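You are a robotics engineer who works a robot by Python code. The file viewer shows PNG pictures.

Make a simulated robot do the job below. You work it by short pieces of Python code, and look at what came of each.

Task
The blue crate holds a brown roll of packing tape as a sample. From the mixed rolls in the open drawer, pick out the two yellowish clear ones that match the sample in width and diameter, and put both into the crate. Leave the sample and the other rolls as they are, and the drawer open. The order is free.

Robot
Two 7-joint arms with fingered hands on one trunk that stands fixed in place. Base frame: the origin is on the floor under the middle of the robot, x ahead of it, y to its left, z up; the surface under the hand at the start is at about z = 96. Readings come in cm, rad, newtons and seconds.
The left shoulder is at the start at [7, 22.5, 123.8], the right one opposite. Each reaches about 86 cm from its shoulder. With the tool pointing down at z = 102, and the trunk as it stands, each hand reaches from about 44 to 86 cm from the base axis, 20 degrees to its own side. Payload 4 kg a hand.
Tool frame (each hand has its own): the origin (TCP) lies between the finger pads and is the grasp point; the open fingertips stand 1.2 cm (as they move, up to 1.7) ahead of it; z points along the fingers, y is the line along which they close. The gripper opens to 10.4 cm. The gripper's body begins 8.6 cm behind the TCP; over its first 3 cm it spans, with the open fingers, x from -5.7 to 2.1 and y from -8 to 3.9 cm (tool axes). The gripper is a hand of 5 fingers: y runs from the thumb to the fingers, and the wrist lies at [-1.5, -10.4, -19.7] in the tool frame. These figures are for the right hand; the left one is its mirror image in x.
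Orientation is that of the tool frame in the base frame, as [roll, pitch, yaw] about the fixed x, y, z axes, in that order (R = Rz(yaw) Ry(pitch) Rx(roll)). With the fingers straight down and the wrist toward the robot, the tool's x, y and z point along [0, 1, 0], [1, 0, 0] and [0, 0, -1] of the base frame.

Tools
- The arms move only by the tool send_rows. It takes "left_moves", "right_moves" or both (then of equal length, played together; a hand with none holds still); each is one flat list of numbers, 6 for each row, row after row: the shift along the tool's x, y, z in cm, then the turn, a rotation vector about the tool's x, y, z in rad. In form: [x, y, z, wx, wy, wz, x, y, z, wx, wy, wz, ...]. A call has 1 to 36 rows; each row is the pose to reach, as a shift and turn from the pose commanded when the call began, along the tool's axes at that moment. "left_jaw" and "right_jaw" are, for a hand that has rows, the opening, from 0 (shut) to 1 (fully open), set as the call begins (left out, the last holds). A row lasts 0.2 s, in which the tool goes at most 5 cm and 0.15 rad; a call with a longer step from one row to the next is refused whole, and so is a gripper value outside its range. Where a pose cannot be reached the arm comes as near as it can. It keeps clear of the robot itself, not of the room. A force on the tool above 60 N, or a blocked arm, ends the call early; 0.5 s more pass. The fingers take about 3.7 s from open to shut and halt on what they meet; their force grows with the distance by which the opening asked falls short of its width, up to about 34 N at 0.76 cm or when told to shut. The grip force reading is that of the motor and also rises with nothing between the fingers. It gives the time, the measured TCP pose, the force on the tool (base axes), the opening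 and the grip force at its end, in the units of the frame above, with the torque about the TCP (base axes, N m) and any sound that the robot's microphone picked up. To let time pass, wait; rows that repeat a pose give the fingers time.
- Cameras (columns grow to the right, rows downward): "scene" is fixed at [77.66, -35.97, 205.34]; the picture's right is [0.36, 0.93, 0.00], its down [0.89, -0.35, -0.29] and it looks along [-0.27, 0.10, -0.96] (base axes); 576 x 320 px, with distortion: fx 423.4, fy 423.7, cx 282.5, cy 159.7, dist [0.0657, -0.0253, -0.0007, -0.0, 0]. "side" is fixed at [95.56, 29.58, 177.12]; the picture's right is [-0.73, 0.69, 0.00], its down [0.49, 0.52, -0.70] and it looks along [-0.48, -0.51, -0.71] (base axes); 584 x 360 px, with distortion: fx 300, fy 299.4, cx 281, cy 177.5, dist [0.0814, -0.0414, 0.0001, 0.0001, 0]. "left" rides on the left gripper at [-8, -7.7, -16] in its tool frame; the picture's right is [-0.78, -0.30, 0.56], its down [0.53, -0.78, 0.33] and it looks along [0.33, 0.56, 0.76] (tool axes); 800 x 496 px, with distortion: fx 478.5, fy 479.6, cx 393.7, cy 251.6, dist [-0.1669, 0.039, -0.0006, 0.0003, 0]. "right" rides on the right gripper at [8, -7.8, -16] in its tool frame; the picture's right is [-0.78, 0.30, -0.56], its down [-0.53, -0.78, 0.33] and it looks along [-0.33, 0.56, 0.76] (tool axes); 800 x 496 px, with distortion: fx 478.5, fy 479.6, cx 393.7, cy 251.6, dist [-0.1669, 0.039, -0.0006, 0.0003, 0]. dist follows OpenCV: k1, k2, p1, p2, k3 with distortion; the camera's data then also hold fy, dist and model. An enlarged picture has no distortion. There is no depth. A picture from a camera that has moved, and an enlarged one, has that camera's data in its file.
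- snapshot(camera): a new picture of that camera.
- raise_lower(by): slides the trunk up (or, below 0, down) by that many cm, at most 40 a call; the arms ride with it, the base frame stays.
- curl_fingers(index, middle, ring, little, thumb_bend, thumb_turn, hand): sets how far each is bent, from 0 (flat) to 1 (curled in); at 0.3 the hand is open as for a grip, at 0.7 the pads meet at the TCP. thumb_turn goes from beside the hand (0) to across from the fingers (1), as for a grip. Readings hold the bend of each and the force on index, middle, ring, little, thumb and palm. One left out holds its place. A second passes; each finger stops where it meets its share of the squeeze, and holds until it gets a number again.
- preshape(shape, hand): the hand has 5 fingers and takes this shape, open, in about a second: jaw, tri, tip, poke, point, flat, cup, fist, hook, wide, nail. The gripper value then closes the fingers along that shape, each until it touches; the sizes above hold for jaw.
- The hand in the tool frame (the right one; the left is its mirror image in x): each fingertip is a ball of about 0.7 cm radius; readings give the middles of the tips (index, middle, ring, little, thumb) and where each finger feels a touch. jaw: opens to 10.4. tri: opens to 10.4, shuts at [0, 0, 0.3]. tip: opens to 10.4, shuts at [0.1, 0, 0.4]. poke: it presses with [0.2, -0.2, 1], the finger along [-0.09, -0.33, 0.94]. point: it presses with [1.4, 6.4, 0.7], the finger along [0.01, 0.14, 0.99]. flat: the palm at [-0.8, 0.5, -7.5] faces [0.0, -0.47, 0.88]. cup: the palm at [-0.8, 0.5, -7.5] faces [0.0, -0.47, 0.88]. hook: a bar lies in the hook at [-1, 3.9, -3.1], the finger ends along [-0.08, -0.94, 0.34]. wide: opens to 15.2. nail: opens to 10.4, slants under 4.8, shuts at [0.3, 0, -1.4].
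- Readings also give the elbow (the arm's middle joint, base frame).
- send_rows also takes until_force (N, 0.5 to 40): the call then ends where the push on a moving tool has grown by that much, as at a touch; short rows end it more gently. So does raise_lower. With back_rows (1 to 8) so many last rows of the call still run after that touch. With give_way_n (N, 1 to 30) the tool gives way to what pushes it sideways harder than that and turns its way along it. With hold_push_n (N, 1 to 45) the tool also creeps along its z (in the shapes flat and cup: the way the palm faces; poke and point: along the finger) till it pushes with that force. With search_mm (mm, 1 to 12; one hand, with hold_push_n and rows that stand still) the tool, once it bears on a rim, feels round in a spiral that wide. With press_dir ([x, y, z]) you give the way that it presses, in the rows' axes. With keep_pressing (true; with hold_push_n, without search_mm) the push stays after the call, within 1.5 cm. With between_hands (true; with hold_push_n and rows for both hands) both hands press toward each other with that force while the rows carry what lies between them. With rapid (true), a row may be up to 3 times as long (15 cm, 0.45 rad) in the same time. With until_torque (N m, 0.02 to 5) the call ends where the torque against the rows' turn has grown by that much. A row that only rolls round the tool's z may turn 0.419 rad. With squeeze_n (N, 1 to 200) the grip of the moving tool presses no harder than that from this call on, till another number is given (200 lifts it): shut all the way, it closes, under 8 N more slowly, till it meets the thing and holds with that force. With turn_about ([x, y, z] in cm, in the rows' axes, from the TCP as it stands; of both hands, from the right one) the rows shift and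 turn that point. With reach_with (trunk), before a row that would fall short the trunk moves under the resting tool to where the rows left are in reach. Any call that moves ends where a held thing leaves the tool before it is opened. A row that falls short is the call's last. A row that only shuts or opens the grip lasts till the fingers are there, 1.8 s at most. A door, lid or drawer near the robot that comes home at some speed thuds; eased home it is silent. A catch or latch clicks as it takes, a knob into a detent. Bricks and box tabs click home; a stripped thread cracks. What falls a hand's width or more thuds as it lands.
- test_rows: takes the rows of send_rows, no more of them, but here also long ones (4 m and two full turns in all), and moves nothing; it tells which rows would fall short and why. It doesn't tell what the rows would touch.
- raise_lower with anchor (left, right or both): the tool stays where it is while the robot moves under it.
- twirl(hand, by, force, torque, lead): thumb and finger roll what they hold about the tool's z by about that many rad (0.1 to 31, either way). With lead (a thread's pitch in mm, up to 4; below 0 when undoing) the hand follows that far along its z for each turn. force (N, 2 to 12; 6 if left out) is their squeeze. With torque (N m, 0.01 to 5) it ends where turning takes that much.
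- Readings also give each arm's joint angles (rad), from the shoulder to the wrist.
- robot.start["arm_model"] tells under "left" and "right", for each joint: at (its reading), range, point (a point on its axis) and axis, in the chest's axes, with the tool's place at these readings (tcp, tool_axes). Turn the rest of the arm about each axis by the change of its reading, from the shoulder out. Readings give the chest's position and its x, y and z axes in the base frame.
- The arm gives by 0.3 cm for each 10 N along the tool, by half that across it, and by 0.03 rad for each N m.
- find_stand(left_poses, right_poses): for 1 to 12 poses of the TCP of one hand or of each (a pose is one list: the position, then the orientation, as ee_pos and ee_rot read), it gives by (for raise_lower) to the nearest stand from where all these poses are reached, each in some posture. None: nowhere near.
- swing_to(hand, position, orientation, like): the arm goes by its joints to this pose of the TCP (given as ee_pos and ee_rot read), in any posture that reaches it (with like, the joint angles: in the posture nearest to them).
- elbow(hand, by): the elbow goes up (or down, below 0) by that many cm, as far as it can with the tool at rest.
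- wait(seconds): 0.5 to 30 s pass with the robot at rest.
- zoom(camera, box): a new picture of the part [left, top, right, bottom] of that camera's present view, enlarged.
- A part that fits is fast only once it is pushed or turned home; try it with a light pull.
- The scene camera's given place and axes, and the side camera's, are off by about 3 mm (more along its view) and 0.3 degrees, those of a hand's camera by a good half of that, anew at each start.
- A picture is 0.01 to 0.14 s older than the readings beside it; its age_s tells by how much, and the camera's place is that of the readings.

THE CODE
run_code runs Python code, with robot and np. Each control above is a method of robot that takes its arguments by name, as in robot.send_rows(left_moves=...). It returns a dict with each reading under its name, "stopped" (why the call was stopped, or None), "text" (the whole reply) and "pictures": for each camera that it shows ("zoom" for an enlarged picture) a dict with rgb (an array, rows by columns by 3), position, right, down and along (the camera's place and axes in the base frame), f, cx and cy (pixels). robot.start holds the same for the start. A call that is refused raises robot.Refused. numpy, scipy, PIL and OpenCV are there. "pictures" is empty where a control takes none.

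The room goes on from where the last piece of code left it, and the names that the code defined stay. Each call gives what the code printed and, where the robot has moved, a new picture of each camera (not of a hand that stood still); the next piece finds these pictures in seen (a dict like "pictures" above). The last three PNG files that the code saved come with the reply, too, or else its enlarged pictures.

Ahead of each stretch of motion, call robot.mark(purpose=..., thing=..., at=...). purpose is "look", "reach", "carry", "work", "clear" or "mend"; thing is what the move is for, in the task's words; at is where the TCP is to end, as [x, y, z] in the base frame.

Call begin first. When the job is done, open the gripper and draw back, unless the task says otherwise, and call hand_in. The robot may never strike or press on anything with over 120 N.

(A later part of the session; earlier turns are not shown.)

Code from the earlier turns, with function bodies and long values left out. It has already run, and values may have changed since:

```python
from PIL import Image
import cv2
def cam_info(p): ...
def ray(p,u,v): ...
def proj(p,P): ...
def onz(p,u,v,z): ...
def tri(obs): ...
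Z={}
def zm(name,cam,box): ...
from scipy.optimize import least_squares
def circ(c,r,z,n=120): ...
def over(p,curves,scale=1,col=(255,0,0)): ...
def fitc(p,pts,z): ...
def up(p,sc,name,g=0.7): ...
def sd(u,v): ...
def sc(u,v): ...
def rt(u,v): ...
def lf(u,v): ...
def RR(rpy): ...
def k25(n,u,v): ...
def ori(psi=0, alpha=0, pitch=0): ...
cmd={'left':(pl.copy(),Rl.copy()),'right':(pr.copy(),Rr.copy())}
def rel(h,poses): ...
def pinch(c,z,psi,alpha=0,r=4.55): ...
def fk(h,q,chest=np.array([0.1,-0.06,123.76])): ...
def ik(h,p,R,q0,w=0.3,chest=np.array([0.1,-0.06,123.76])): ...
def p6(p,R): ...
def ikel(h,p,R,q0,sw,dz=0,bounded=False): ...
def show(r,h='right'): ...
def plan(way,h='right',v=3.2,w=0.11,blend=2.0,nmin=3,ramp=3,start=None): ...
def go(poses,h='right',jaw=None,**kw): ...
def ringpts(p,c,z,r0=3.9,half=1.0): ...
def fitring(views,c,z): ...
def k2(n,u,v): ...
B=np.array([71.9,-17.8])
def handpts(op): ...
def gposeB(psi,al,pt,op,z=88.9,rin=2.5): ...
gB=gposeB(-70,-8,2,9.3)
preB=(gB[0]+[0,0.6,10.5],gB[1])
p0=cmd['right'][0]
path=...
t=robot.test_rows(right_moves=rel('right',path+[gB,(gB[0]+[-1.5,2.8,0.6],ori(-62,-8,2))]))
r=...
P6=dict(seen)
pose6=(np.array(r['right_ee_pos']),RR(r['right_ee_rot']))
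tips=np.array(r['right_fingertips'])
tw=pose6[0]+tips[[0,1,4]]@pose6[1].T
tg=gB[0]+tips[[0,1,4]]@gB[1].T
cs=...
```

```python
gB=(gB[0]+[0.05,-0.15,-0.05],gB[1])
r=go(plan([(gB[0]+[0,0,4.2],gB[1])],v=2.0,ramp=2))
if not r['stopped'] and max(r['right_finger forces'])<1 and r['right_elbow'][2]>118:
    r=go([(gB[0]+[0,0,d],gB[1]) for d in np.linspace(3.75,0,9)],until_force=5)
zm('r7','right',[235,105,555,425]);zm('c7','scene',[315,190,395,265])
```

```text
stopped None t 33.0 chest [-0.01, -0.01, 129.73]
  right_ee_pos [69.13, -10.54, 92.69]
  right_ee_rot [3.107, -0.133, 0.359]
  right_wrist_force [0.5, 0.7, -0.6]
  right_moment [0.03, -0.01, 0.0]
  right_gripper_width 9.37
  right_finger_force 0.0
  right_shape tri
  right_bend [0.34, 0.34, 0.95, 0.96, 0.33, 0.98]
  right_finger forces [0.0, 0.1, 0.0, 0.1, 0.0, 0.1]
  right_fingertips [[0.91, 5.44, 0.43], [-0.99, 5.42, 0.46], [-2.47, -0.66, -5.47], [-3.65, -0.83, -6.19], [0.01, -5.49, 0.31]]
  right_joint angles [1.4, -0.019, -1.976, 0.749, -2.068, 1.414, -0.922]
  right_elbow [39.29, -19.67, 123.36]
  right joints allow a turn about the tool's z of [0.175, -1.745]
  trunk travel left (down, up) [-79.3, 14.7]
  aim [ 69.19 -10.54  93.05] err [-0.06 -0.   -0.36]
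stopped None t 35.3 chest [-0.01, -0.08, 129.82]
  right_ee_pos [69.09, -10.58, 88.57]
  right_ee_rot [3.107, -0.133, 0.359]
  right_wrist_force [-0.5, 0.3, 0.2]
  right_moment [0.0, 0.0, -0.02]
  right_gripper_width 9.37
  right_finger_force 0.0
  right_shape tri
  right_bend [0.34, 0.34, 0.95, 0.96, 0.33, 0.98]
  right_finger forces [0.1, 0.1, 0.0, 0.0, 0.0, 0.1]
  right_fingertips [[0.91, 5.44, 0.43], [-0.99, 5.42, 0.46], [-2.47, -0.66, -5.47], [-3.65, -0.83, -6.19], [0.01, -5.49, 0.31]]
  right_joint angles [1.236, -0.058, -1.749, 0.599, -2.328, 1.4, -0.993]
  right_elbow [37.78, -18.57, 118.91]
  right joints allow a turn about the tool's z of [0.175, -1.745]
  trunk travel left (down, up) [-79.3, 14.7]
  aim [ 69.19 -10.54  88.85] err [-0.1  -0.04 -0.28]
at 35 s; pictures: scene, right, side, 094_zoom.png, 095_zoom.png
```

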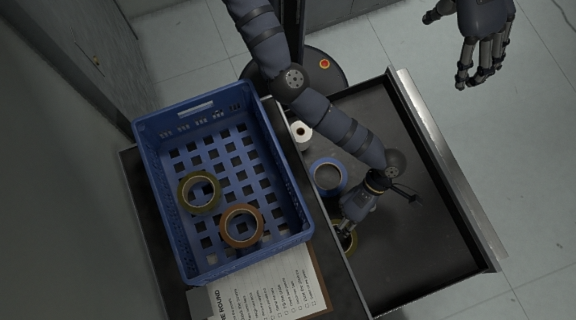

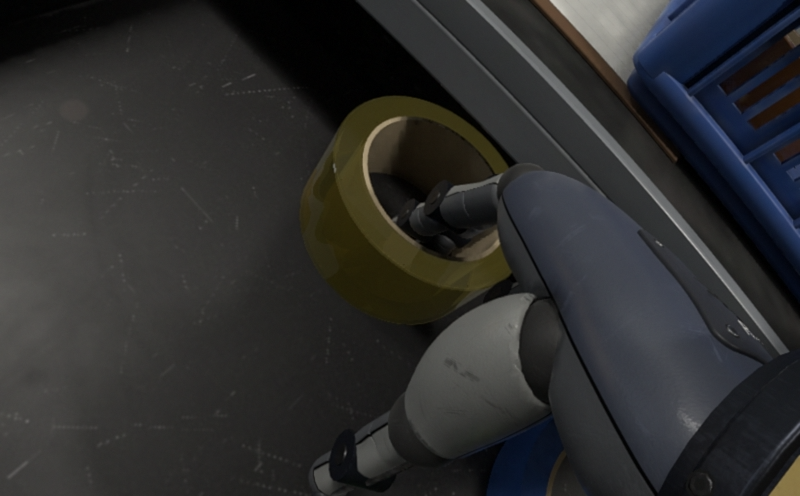

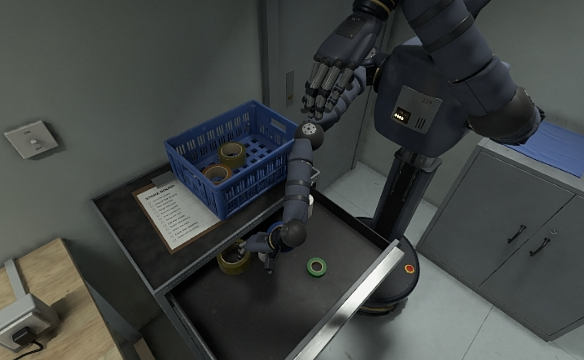

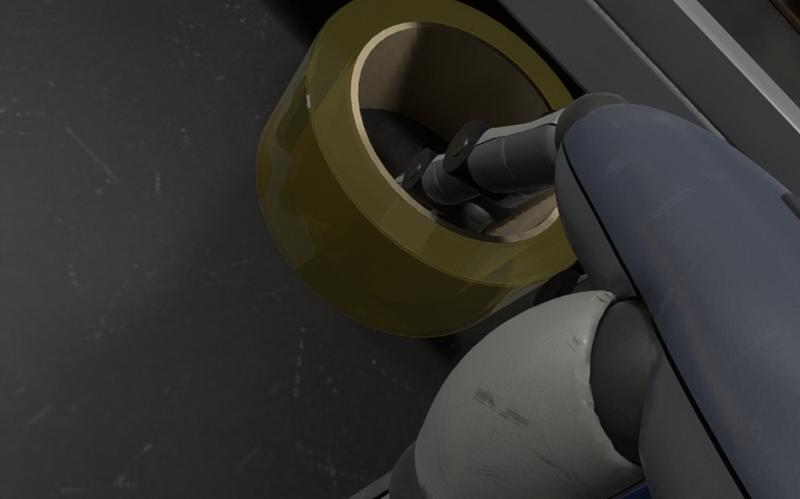

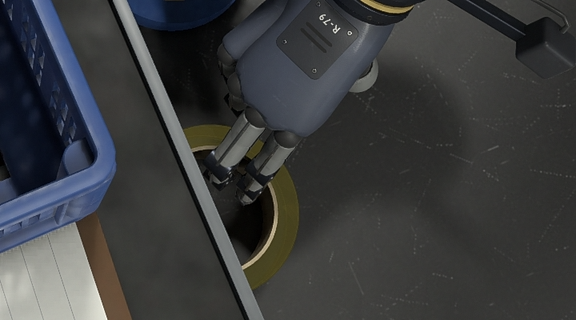

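```python
r=go([gB]*17,jaw=0.0)
zm('s8','side',[205,205,305,305]);zm('c8','scene',[315,180,405,265])
```

```text
stopped None t 43.7 chest [-0.01, -0.09, 129.82]
  right_ee_pos [69.07, -10.55, 88.55]
  right_ee_rot [3.107, -0.135, 0.359]
  right_wrist_force [-0.3, 0.6, 0.7]
  right_mean force [0.05, -0.07, -0.05]
  right_moment [-0.04, 0.02, -0.02]
  right_gripper_width 1.88
  right_finger_force 23.6
  right_shape tri
  right_bend [0.55, 0.55, 1.0, 1.0, 0.73, 1.0]
  right_finger forces [10.5, 7.4, 0.0, 0.0, 18.7, 0.0]
  right_fingertips [[0.91, 2.59, 0.41], [-0.78, 2.82, 0.32], [-2.52, -0.51, -6.5], [-3.69, -0.43, -7.05], [0.0, 0.2, 0.1]]
  right_touch [[0.87, 2.22, 0.43], [-0.96, 2.42, 0.28], None, None, [0.06, 0.76, 0.04]]
  right_joint angles [1.236, -0.058, -1.751, 0.6, -2.328, 1.4, -0.991]
  right_elbow [37.6, -18.31, 118.48]
  right joints allow a turn about the tool's z of [0.175, -1.745]
  trunk travel left (down, up) [-79.3, 14.7]
  aim [ 69.19 -10.54  88.85] err [-0.12 -0.01 -0.3 ]
at 44 s; pictures: scene, right, side, 098_zoom.png, 099_zoom.png
```

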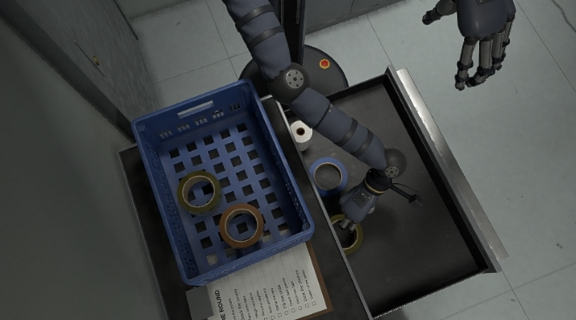

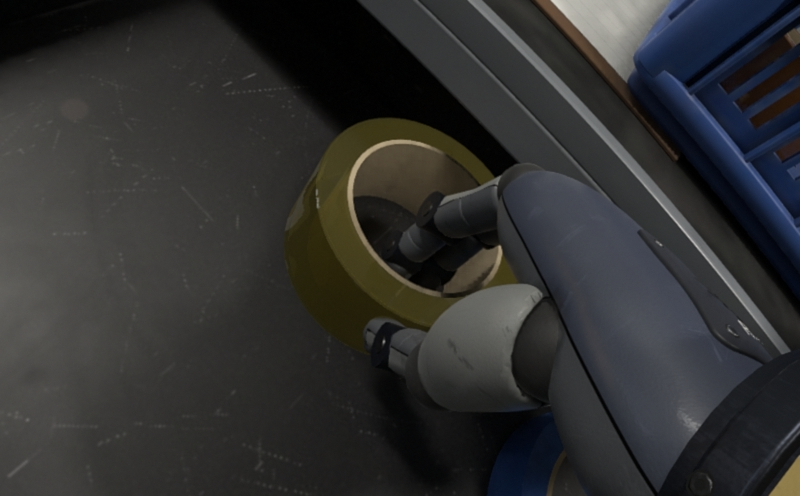

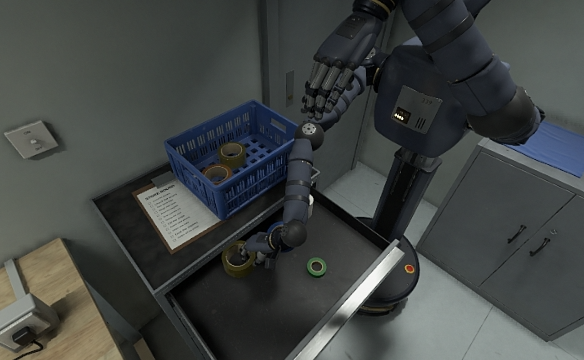

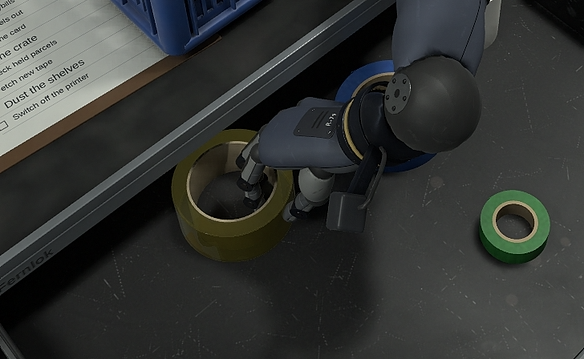

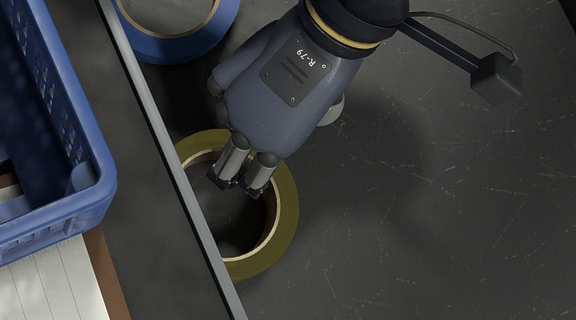

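```python
P8=dict(seen)
def hold(c,z,psi,al=-8,pt=2,off=(0,6.05,0)):
    R=ori(psi,al,pt);d=R@np.array(off);return np.array([c[0]-d[0],c[1]-d[1],z]),R
PB=(49.5,-34.0)
robot.mark(purpose='carry',thing='second yellowish clear roll into the blue crate',at=[float(x) for x in hold(PB,100.1,-5)[0]])
path=plan([hold((70.8,-11.3),89.8,-60),hold((70.3,-10),93,-57),hold((69.5,-10),100,-50)],v=1.8,w=0.07,blend=1.0,ramp=2)
print(np.array([p+R@[0,6.05,0] for p,R in path]))
t=robot.test_rows(right_moves=rel('right',path));print(t['text'])
if t['text'].startswith('every'): r=go(path)
zm('s9','side',[205,185,305,285]);zm('c9','scene',[315,180,405,265])
```

```text
[[ 71.22 -15.78  89.15]
 [ 71.1  -14.47  89.4 ]
 [ 70.94 -12.73  89.77]
 [ 70.74 -11.33  90.53]
 [ 70.5  -10.54  91.94]
 [ 70.27 -10.1   93.55]
 [ 70.08 -10.01  95.2 ]
 [ 69.89 -10.01  96.87]
 [ 69.7  -10.01  98.54]
 [ 69.55 -10.    99.79]
 [ 69.5  -10.   100.21]]
every row is in reach
right fingertips at the last pose, as now bent (base frame): [[67.8, -6.9, 99.5], [66.7, -8.1, 99.4], [62.5, -7.1, 105.8], [61.5, -7.9, 106.1], [65.7, -5.5, 99.6]]
stopped None t 46.3 chest [-0.04, -0.03, 129.67]
  right_ee_pos [65.42, -5.36, 99.76]
  right_ee_rot [3.114, -0.137, 0.7]
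  right_wrist_force [-0.5, -0.3, -1.5]
  right_moment [0.06, 0.1, -0.01]
  right_gripper_width 1.85
  right_finger_force 34.5
  right_shape tri
  right_bend [0.55, 0.54, 1.0, 1.0, 0.73, 1.0]
  right_finger forces [17.0, 12.4, 0.0, 0.0, 29.6, 0.0]
  right_fingertips [[0.95, 2.64, 0.45], [-0.78, 2.82, 0.32], [-2.5, -0.44, -6.51], [-3.69, -0.43, -7.05], [0.03, 0.33, 0.0]]
  right_touch [[0.82, 2.31, 0.24], [-1.04, 2.4, 0.29], None, None, [-0.08, 0.8, 0.12]]
  right_joint angles [1.429, 0.159, -1.703, 1.239, -2.32, 1.564, -1.058]
  right_elbow [39.26, -25.48, 125.01]
  right joints allow a turn about the tool's z of [0.873, -1.571]
  trunk travel left (down, up) [-79.3, 14.7]
  aim [ 65.61  -5.37 100.  ] err [-0.19  0.01 -0.24]
at 46 s; pictures: scene, right, side, 103_zoom.png, 104_zoom.png
```

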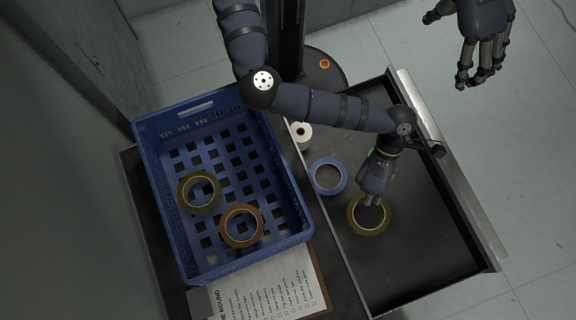

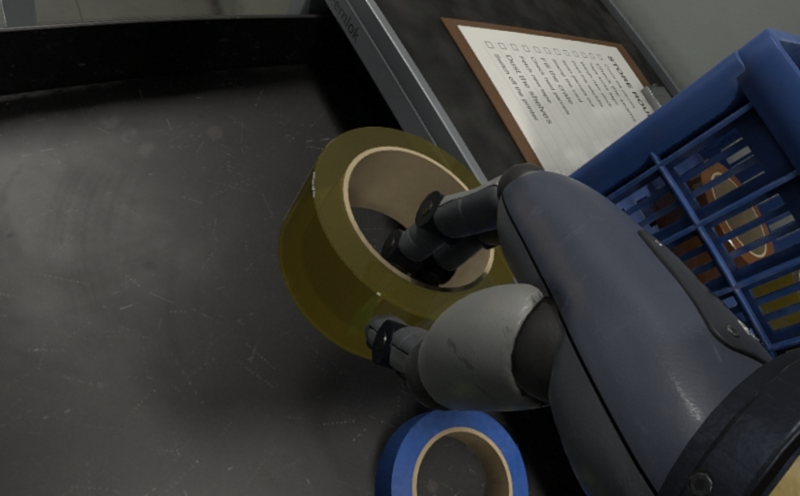

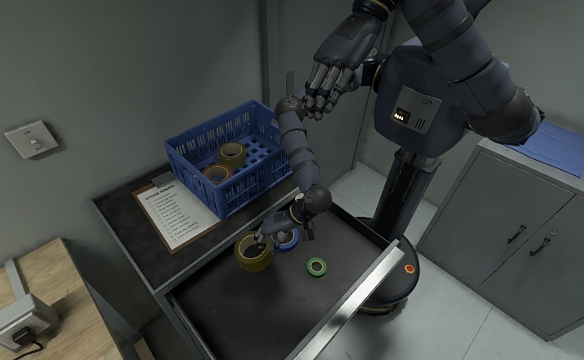

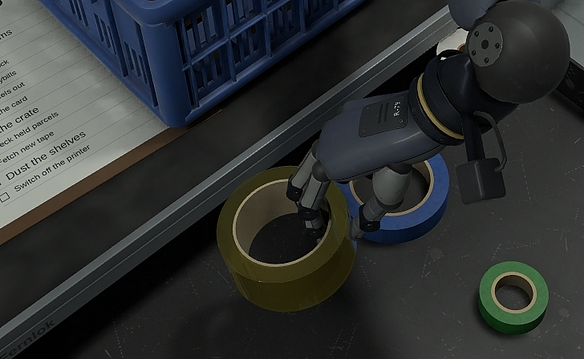

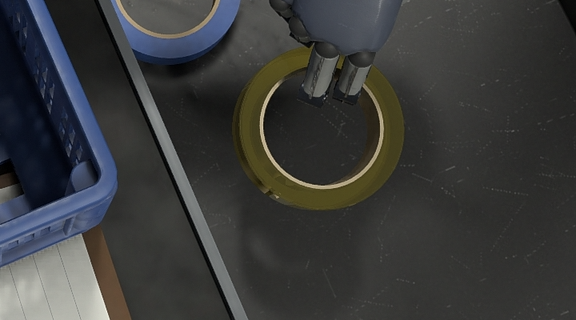

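```python
pose9=(np.array(r['right_ee_pos']),RR(r['right_ee_rot']))
zm('r9','right',[235,105,555,425])
def fitring3(views,c,z):
    Rs=[[ray(p,*uv) for uv in ringpts(p,c,z)] for p in views]
    O=np.array([o for R_ in Rs for o,d in R_]);D=np.array([d for R_ in Rs for o,d in R_])
    def f(x):
        n=np.r_[x[3:5],1];P=O+D*(((x[:3]-O)@n)/(D@n))[:,None];return np.linalg.norm(P-x[:3],axis=1)-3.9
    r=least_squares(f,[*c,z,0,0],loss='cauchy',f_scale=0.1);return r.x,np.median(np.abs(r.fun)),[len(a) for a in Rs]
x,e,n=fitring3([Z['r9'],Z['s9'],Z['c9']],(69.3,-10),101.3);print(x,e,n)
print('in tool',pose9[1].T@(x[:3]-pose9[0]),pose9[1].T@np.r_[x[3:5],1],'level would be',pose9[1].T@[0,0,1])
PB=(50,-33.8)
path=plan([hold((68,-11),110,-40),hold((63.5,-16),121,-25),hold((53,-31.5),121,-3),hold(PB,118,3),hold(PB,110,3)],v=3.0,blend=2.2)
print(np.array([p+R@[0,6.05,0] for p,R in path]))
t=robot.test_rows(right_moves=rel('right',path+[hold(PB,99.6,3)]));print(t['text'])
```

```text
[ 69.43  -9.92 101.06   0.07  -0.04] 0.09272987121376186 [49, 69, 69]
in tool [ 0.31  6.1  -1.11] [ 0.16  0.11 -0.98] level would be [ 0.14  0.03 -0.99]
[[ 69.43 -10.05 100.68]
 [ 69.23 -10.2  102.08]
 [ 68.88 -10.44 104.42]
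 [ 68.45 -10.74 107.22]
 [ 67.9  -11.21 109.91]
 [ 67.11 -12.04 112.38]
 [ 66.2  -13.08 114.72]
 [ 65.24 -14.14 117.04]
 [ 64.25 -15.25 119.24]
 [ 63.12 -16.7  120.73]
 [ 61.78 -18.65 121.17]
 [ 60.36 -20.79 121.21]
 [ 58.92 -22.95 121.21]
 [ 57.45 -25.11 121.21]
 [ 55.97 -27.25 121.21]
 [ 54.47 -29.37 121.15]
 [ 52.92 -31.28 120.68]
 [ 51.38 -32.72 119.35]
 [ 50.33 -33.55 117.24]
 [ 50.03 -33.78 114.55]
 [ 50.   -33.8  112.15]
 [ 50.   -33.8  110.7 ]
 [ 50.   -33.8  110.21]]
every row is in reach
right fingertips at the last pose, as now bent (base frame): [[46.4, -33.1, 99.2], [46.7, -34.8, 99.1], [43.5, -37.6, 105.5], [43.5, -38.9, 105.8], [44.3, -34.1, 99.5]]
at 46 s; pictures: scene, side, 106_zoom.png
```

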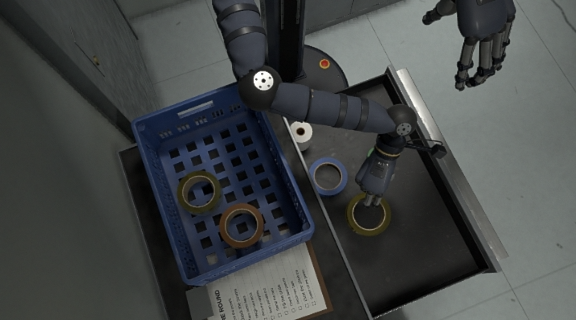

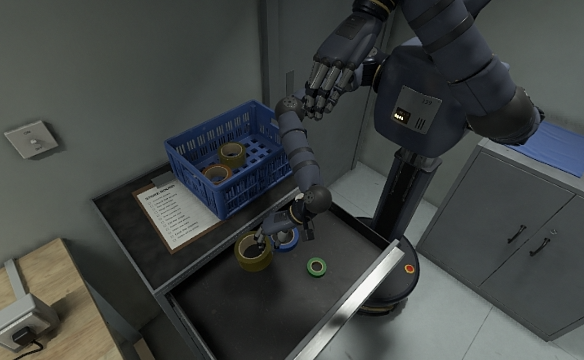

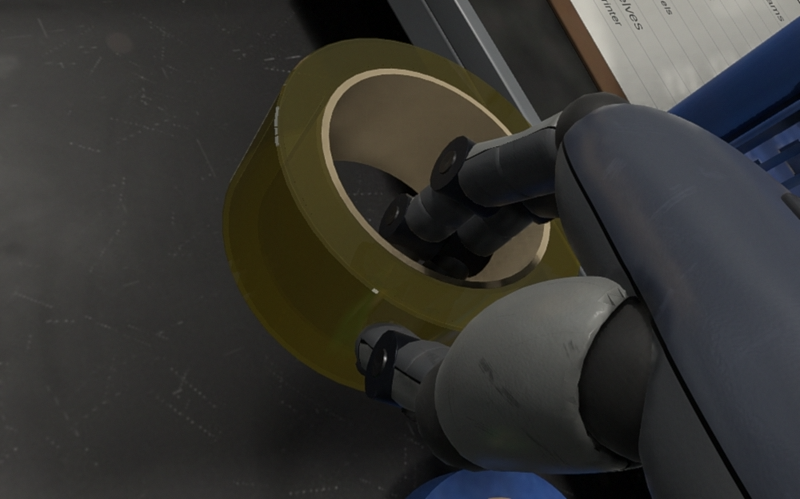

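```python
r=go(path)
pose10=(np.array(r['right_ee_pos']),RR(r['right_ee_rot']))
zm('c10','scene',[150,110,320,255]);c=pose10[0]+pose10[1]@[0.3,6.1,-1.1];print(c,fitring([Z['c10'],robot.snapshot(camera='right')['pictures']['right']],c[:2],c[2]))
Image.fromarray(over(Z['c10'],[circ(PB,5.35,97.2),circ(c,5.35,c[2])],2.5)).save('b.png')
```

```text
stopped None t 51.2 chest [0.05, -0.12, 130.01]
  right_ee_pos [44.05, -34.24, 109.95]
  right_ee_rot [3.114, -0.139, 1.626]
  right_wrist_force [1.1, 0.1, -1.9]
  right_moment [-0.05, 0.12, -0.03]
  right_gripper_width 1.87
  right_finger_force 33.9
  right_shape tri
  right_bend [0.55, 0.54, 1.0, 1.0, 0.73, 1.0]
  right_finger forces [17.6, 13.5, 0.1, 0.0, 29.7, 0.0]
  right_fingertips [[0.85, 2.64, 0.38], [-0.85, 2.78, 0.27], [-2.5, -0.44, -6.51], [-3.69, -0.43, -7.05], [0.03, 0.25, -0.03]]
  right_touch [[1.0, 2.34, 0.3], [-1.16, 2.37, 0.31], None, None, [-0.06, 0.82, 0.13]]
  right_joint angles [1.496, 1.632, -1.529, 2.258, -1.901, 0.92, -2.412]
  right_elbow [7.25, -55.6, 129.7]
  right joints allow a turn about the tool's z of [5.76, -0.349]
  trunk travel left (down, up) [-79.3, 14.7]
  aim [ 43.96 -34.12 110.  ] err [ 0.09 -0.12 -0.05]
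[ 50.1  -33.78 111.25] (array([ 50.01, -33.72, 111.36,   3.92]), np.float64(0.05132406831266123))
at 51 s; pictures: scene, right, side, b.png
```

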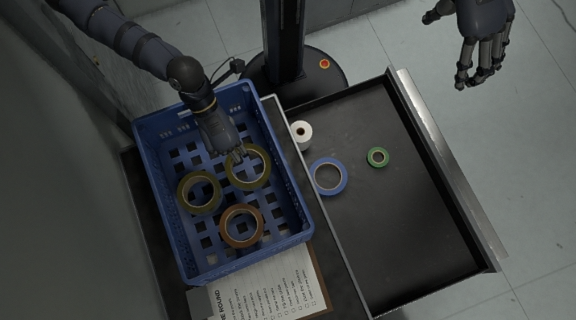

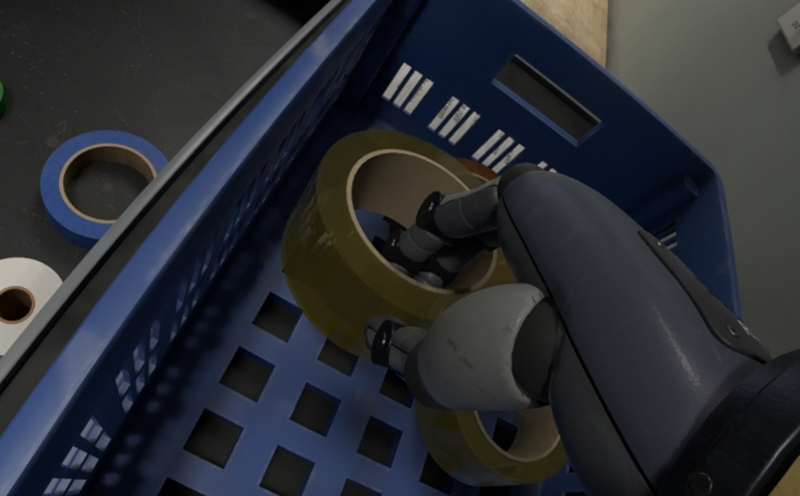

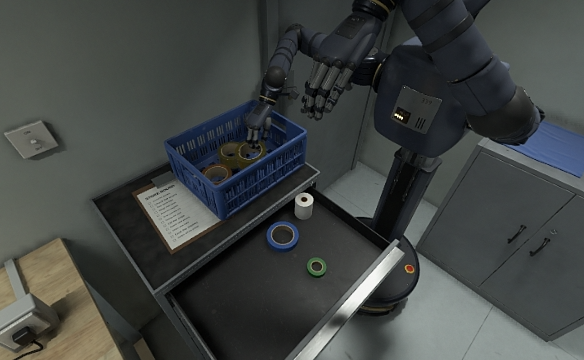

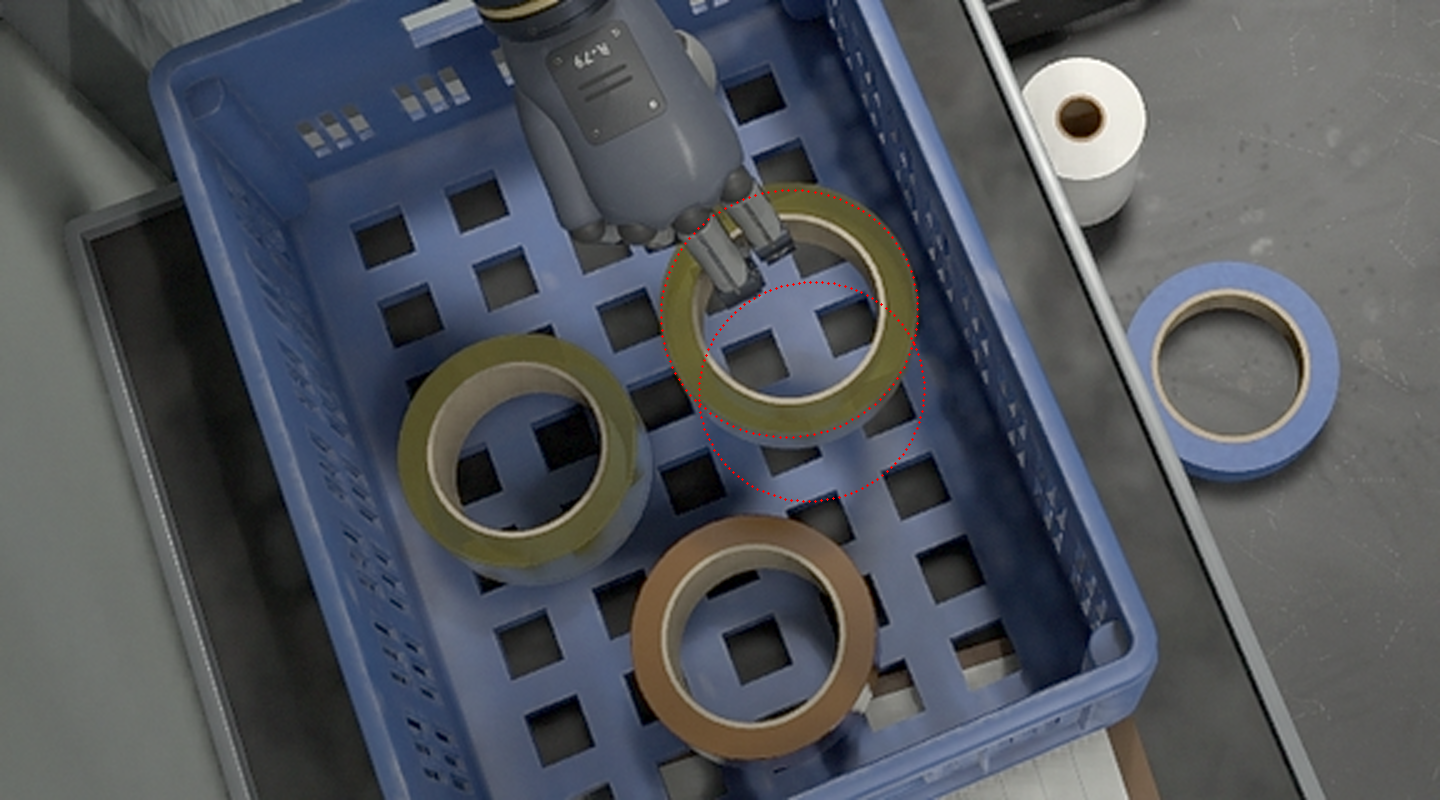

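```python
r=go(plan([hold(PB,102.4,3)],v=2.4,ramp=2))
if not r['stopped'] and r['right_elbow'][2]>118:
    r=go([hold(PB,z,3) for z in np.arange(102.1,99.5,-0.3)],until_force=4)
```

```text
stopped None t 52.7 chest [0.05, -0.13, 130.01]
  right_ee_pos [43.81, -34.11, 102.3]
  right_ee_rot [3.113, -0.138, 1.628]
  right_wrist_force [-0.1, -0.2, -2.5]
  right_moment [-0.01, 0.13, -0.01]
  right_gripper_width 1.89
  right_finger_force 33.8
  right_shape tri
  right_bend [0.55, 0.55, 1.0, 1.0, 0.73, 1.0]
  right_finger forces [17.5, 13.3, 0.0, 0.1, 29.0, 0.0]
  right_fingertips [[0.85, 2.64, 0.38], [-1.0, 2.75, 0.36], [-2.5, -0.44, -6.51], [-3.69, -0.43, -7.05], [0.03, 0.25, -0.03]]
  right_touch [[0.97, 2.32, 0.27], [-1.1, 2.38, 0.31], None, None, [-0.08, 0.8, 0.07]]
  right_joint angles [1.337, 1.593, -1.651, 2.222, -2.168, 0.719, -2.272]
  right_elbow [8.3, -55.51, 129.43]
  right joints allow a turn about the tool's z of [5.76, -0.349]
  trunk travel left (down, up) [-79.3, 14.7]
  aim [ 43.96 -34.12 102.4 ] err [-0.15  0.01 -0.1 ]
stopped stopped in row 8 (right hand): the force on the tool changed by as much as was asked; the commanded pose now lies on the row's line, as far along as the tool got t 54.7 chest [0.05, -0.13, 130.0]
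  right_ee_pos [44.04, -34.28, 100.71]
  right_ee_rot [3.108, -0.14, 1.628]
  right_wrist_force [0.1, 1.0, -0.6]
  right_moment [-0.01, -0.07, -0.07]
  right_gripper_width 1.89
  right_finger_force 34.2
  right_shape tri
  right_bend [0.56, 0.56, 1.0, 1.0, 0.72, 1.0]
  right_finger forces [15.0, 11.9, 0.0, 0.1, 26.2, 0.0]
  right_fingertips [[0.76, 2.61, 0.41], [-0.87, 2.75, 0.27], [-2.5, -0.44, -6.51], [-3.69, -0.43, -7.05], [0.07, 0.19, 0.11]]
  right_touch [[0.93, 2.21, 0.34], [-1.14, 2.32, 0.32], None, None, [0.05, 0.79, 0.03]]
  right_joint angles [1.302, 1.581, -1.672, 2.206, -2.234, 0.677, -2.231]
  right_elbow [8.68, -55.52, 129.45]
  right joints allow a turn about the tool's z of [5.76, -0.175]
  trunk travel left (down, up) [-79.4, 14.6]
  stopped in row 8 (right hand) the force on the tool changed by as much as was asked; the commanded pose now lies on the row's line, as far along as the tool got
  aim [ 43.96 -34.12  99.7 ] err [ 0.08 -0.16  1.01]
at 55 s; pictures: scene, right, side
```

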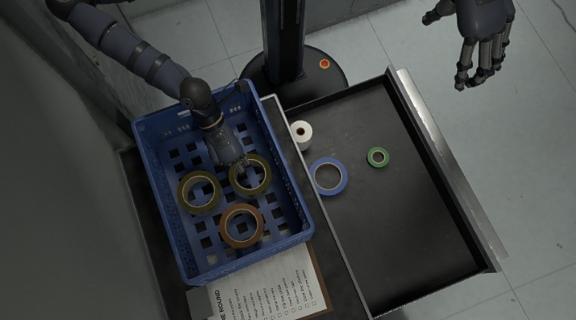

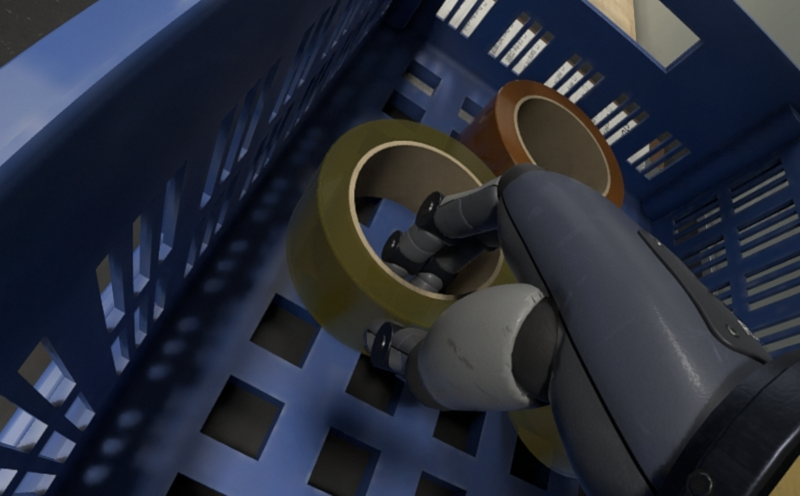

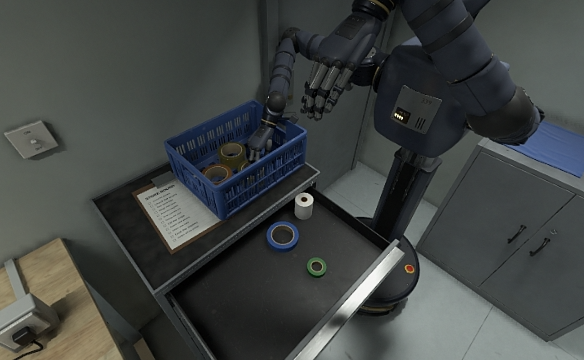

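```python
robot.mark(purpose='clear',thing='second yellowish clear roll in the blue crate',at=[45.0,-31.0,130.0])
r=go([cmd['right']],jaw=0.65)
if r['right_gripper_width']>4.5 and max(r['right_finger forces'])<1 and r['right_fingertips'][0][1]>3.2:
    p0,Rc=cmd['right']
    r=go(plan([(np.r_[p0[:2],112],Rc),(np.array([45,-31,130.]),ori(0))],v=3.2),jaw=1.0)
zm('cF','scene',[150,110,320,255]);zm('sF','side',[150,90,350,280])
imgs=[Z['scene_all']['rgb'],robot.zoom(camera='scene',box=[110,55,520,320])['pictures']['zoom']['rgb']]
Image.fromarray(cv2.resize(np.vstack([imgs[1],np.clip(np.abs(imgs[0].astype(int)-imgs[1])*3,0,255).astype(np.uint8)]),None,fx=1.8,fy=1.8)).save('a.png');up(Z['cF'],2,'b.png');up(Z['sF'],2,'c.png')
```

```text
stopped None t 56.6 chest [0.03, -0.1, 130.01]
  right_ee_pos [44.03, -34.28, 100.66]
  right_ee_rot [3.115, -0.143, 1.626]
  right_wrist_force [-0.1, 0.3, -0.8]
  right_mean force [-0.08, -0.16, -0.14]
  right_moment [0.02, 0.02, 0.02]
  right_gripper_width 6.85
  right_finger_force 0.0
  right_shape tri
  right_bend [0.44, 0.44, 0.95, 0.96, 0.44, 0.99]
  right_finger forces [0.0, 0.1, 0.0, 0.0, 0.0, 0.0]
  right_fingertips [[0.85, 4.16, 0.4], [-0.84, 4.14, 0.49], [-2.51, -0.65, -5.51], [-3.56, -0.83, -6.16], [0.0, -4.18, 0.36]]
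  right_joint angles [1.302, 1.578, -1.67, 2.199, -2.215, 0.679, -2.243]
  right_elbow [8.68, -55.52, 129.45]
  right joints allow a turn about the tool's z of [5.76, -0.175]
  trunk travel left (down, up) [-79.4, 14.6]
  aim [ 44.04 -34.28 100.71] err [-0.01  0.   -0.05]
stopped None t 60.1 chest [0.02, -0.11, 129.96]
  right_ee_pos [45.0, -30.96, 130.07]
  right_ee_rot [-3.131, -0.002, 1.567]
  right_wrist_force [-0.1, 0.7, 0.2]
  right_moment [0.0, 0.04, -0.01]
  right_gripper_width 9.79
  right_finger_force 0.1
  right_shape tri
  right_bend [0.32, 0.3, 0.95, 0.96, 0.33, 0.97]
  right_finger forces [0.0, 0.0, 0.0, 0.1, 0.0, 0.0]
  right_fingertips [[0.81, 5.4, 0.36], [-0.85, 5.84, 0.4], [-2.51, -0.65, -5.51], [-3.74, -0.87, -6.19], [-0.01, -6.03, 0.27]]
  right_joint angles [1.861, 1.258, -1.185, 2.089, -1.635, 1.672, -2.332]
  right_elbow [18.16, -53.04, 133.87]
  right joints allow a turn about the tool's z of [2.443, -0.524]
  trunk travel left (down, up) [-79.4, 14.6]
  aim [ 45. -31. 130.] err [0.   0.04 0.07]
at 60 s; pictures: scene, right, side, a.png, b.png, c.png
```

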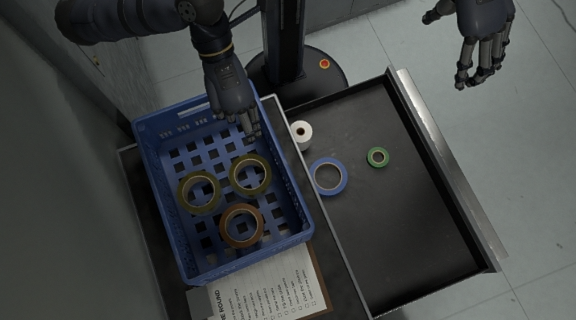

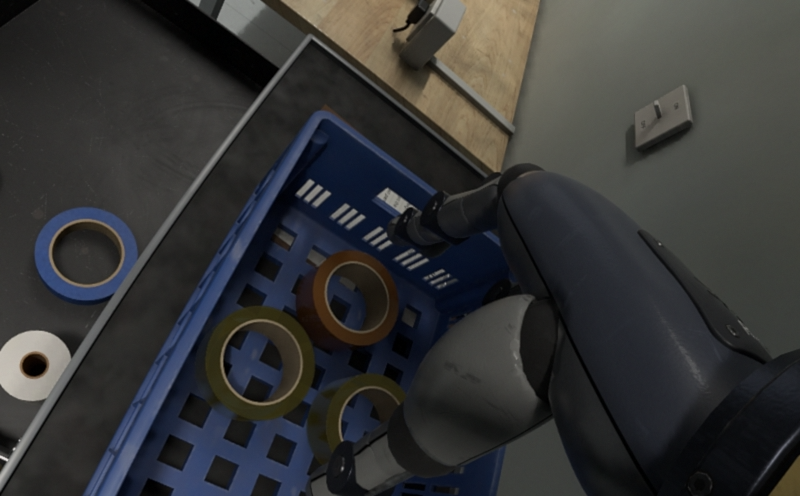

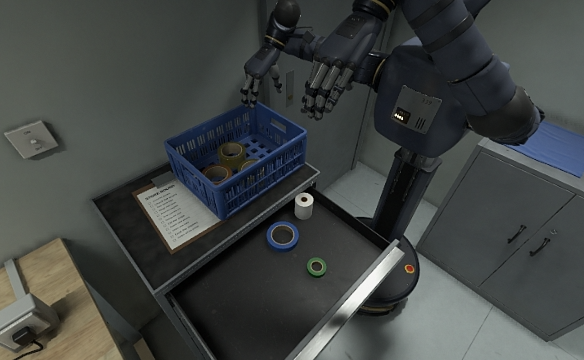

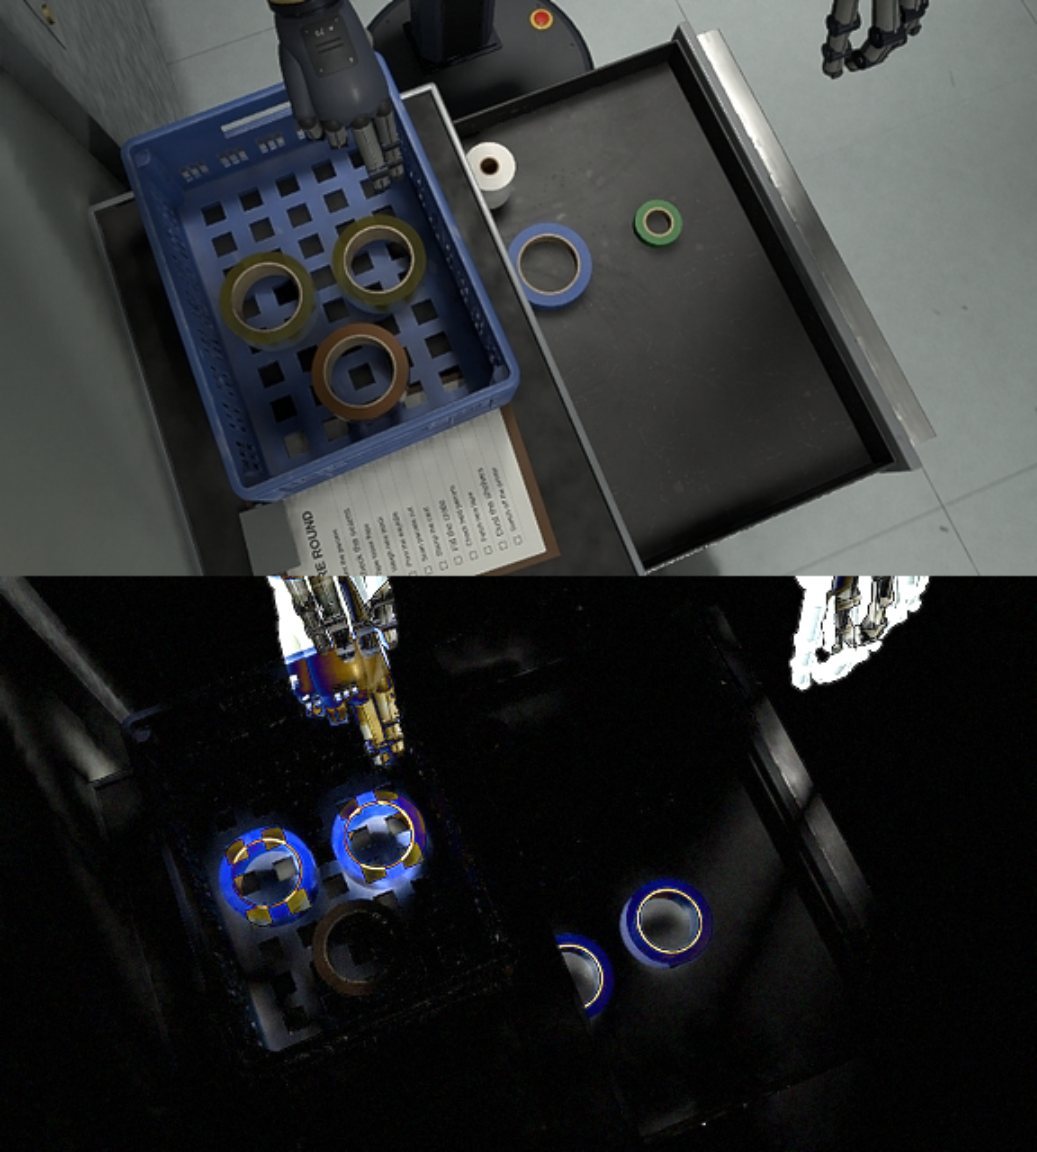

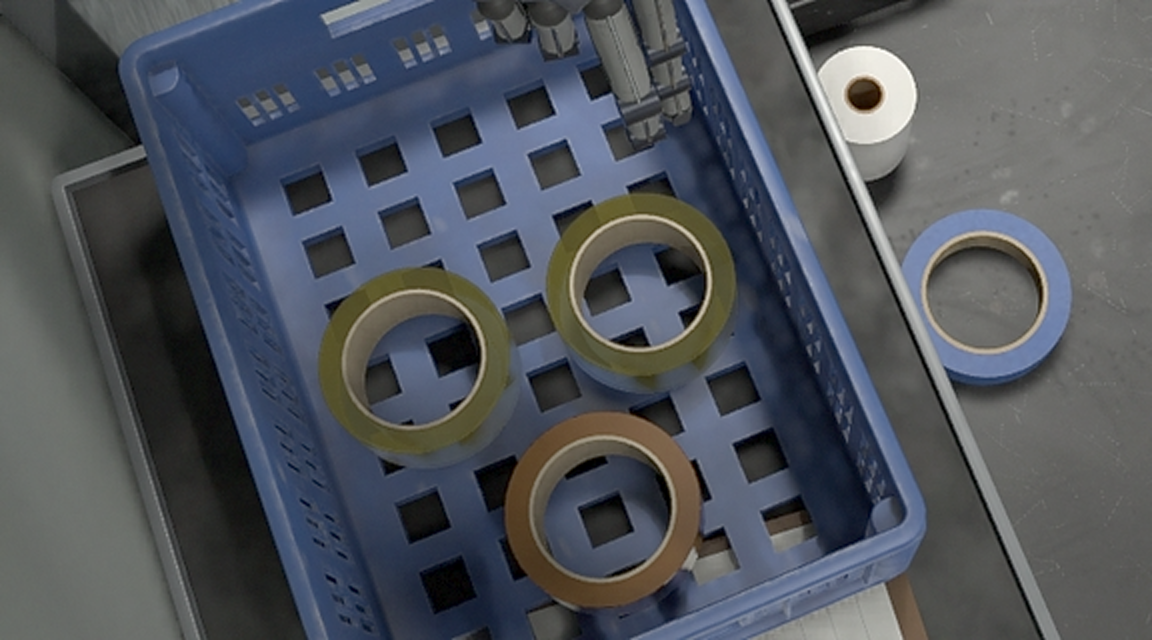

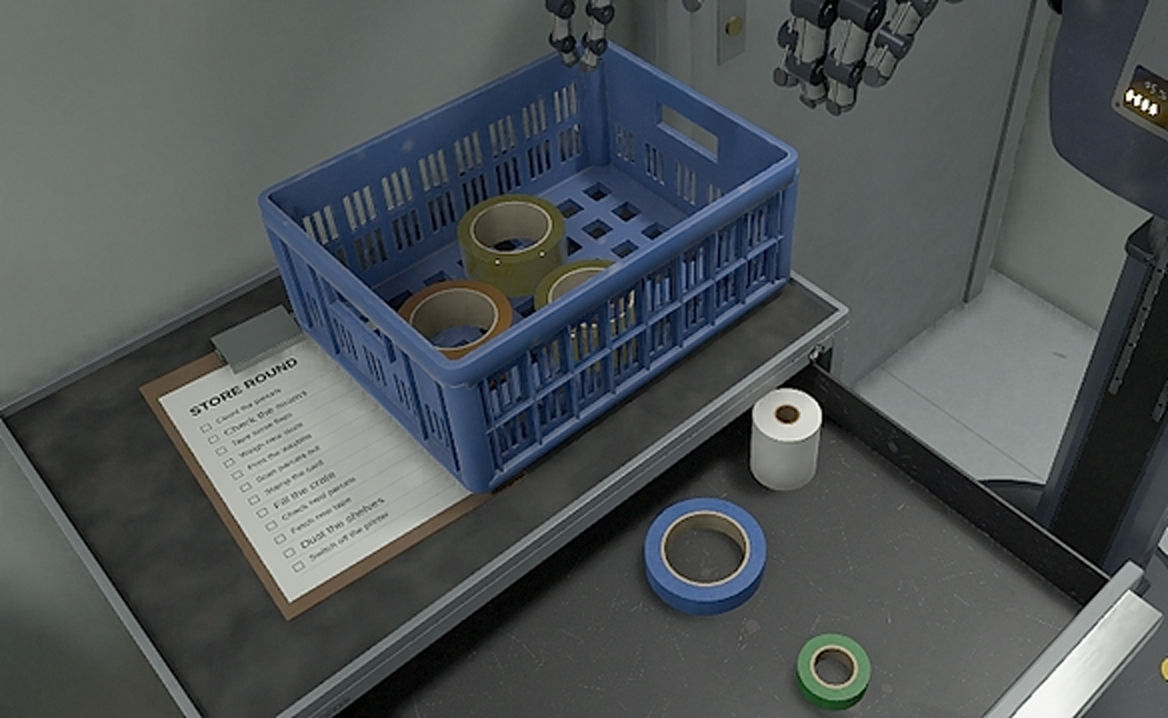

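Request:
hand_in()

```text
Handed in.
```

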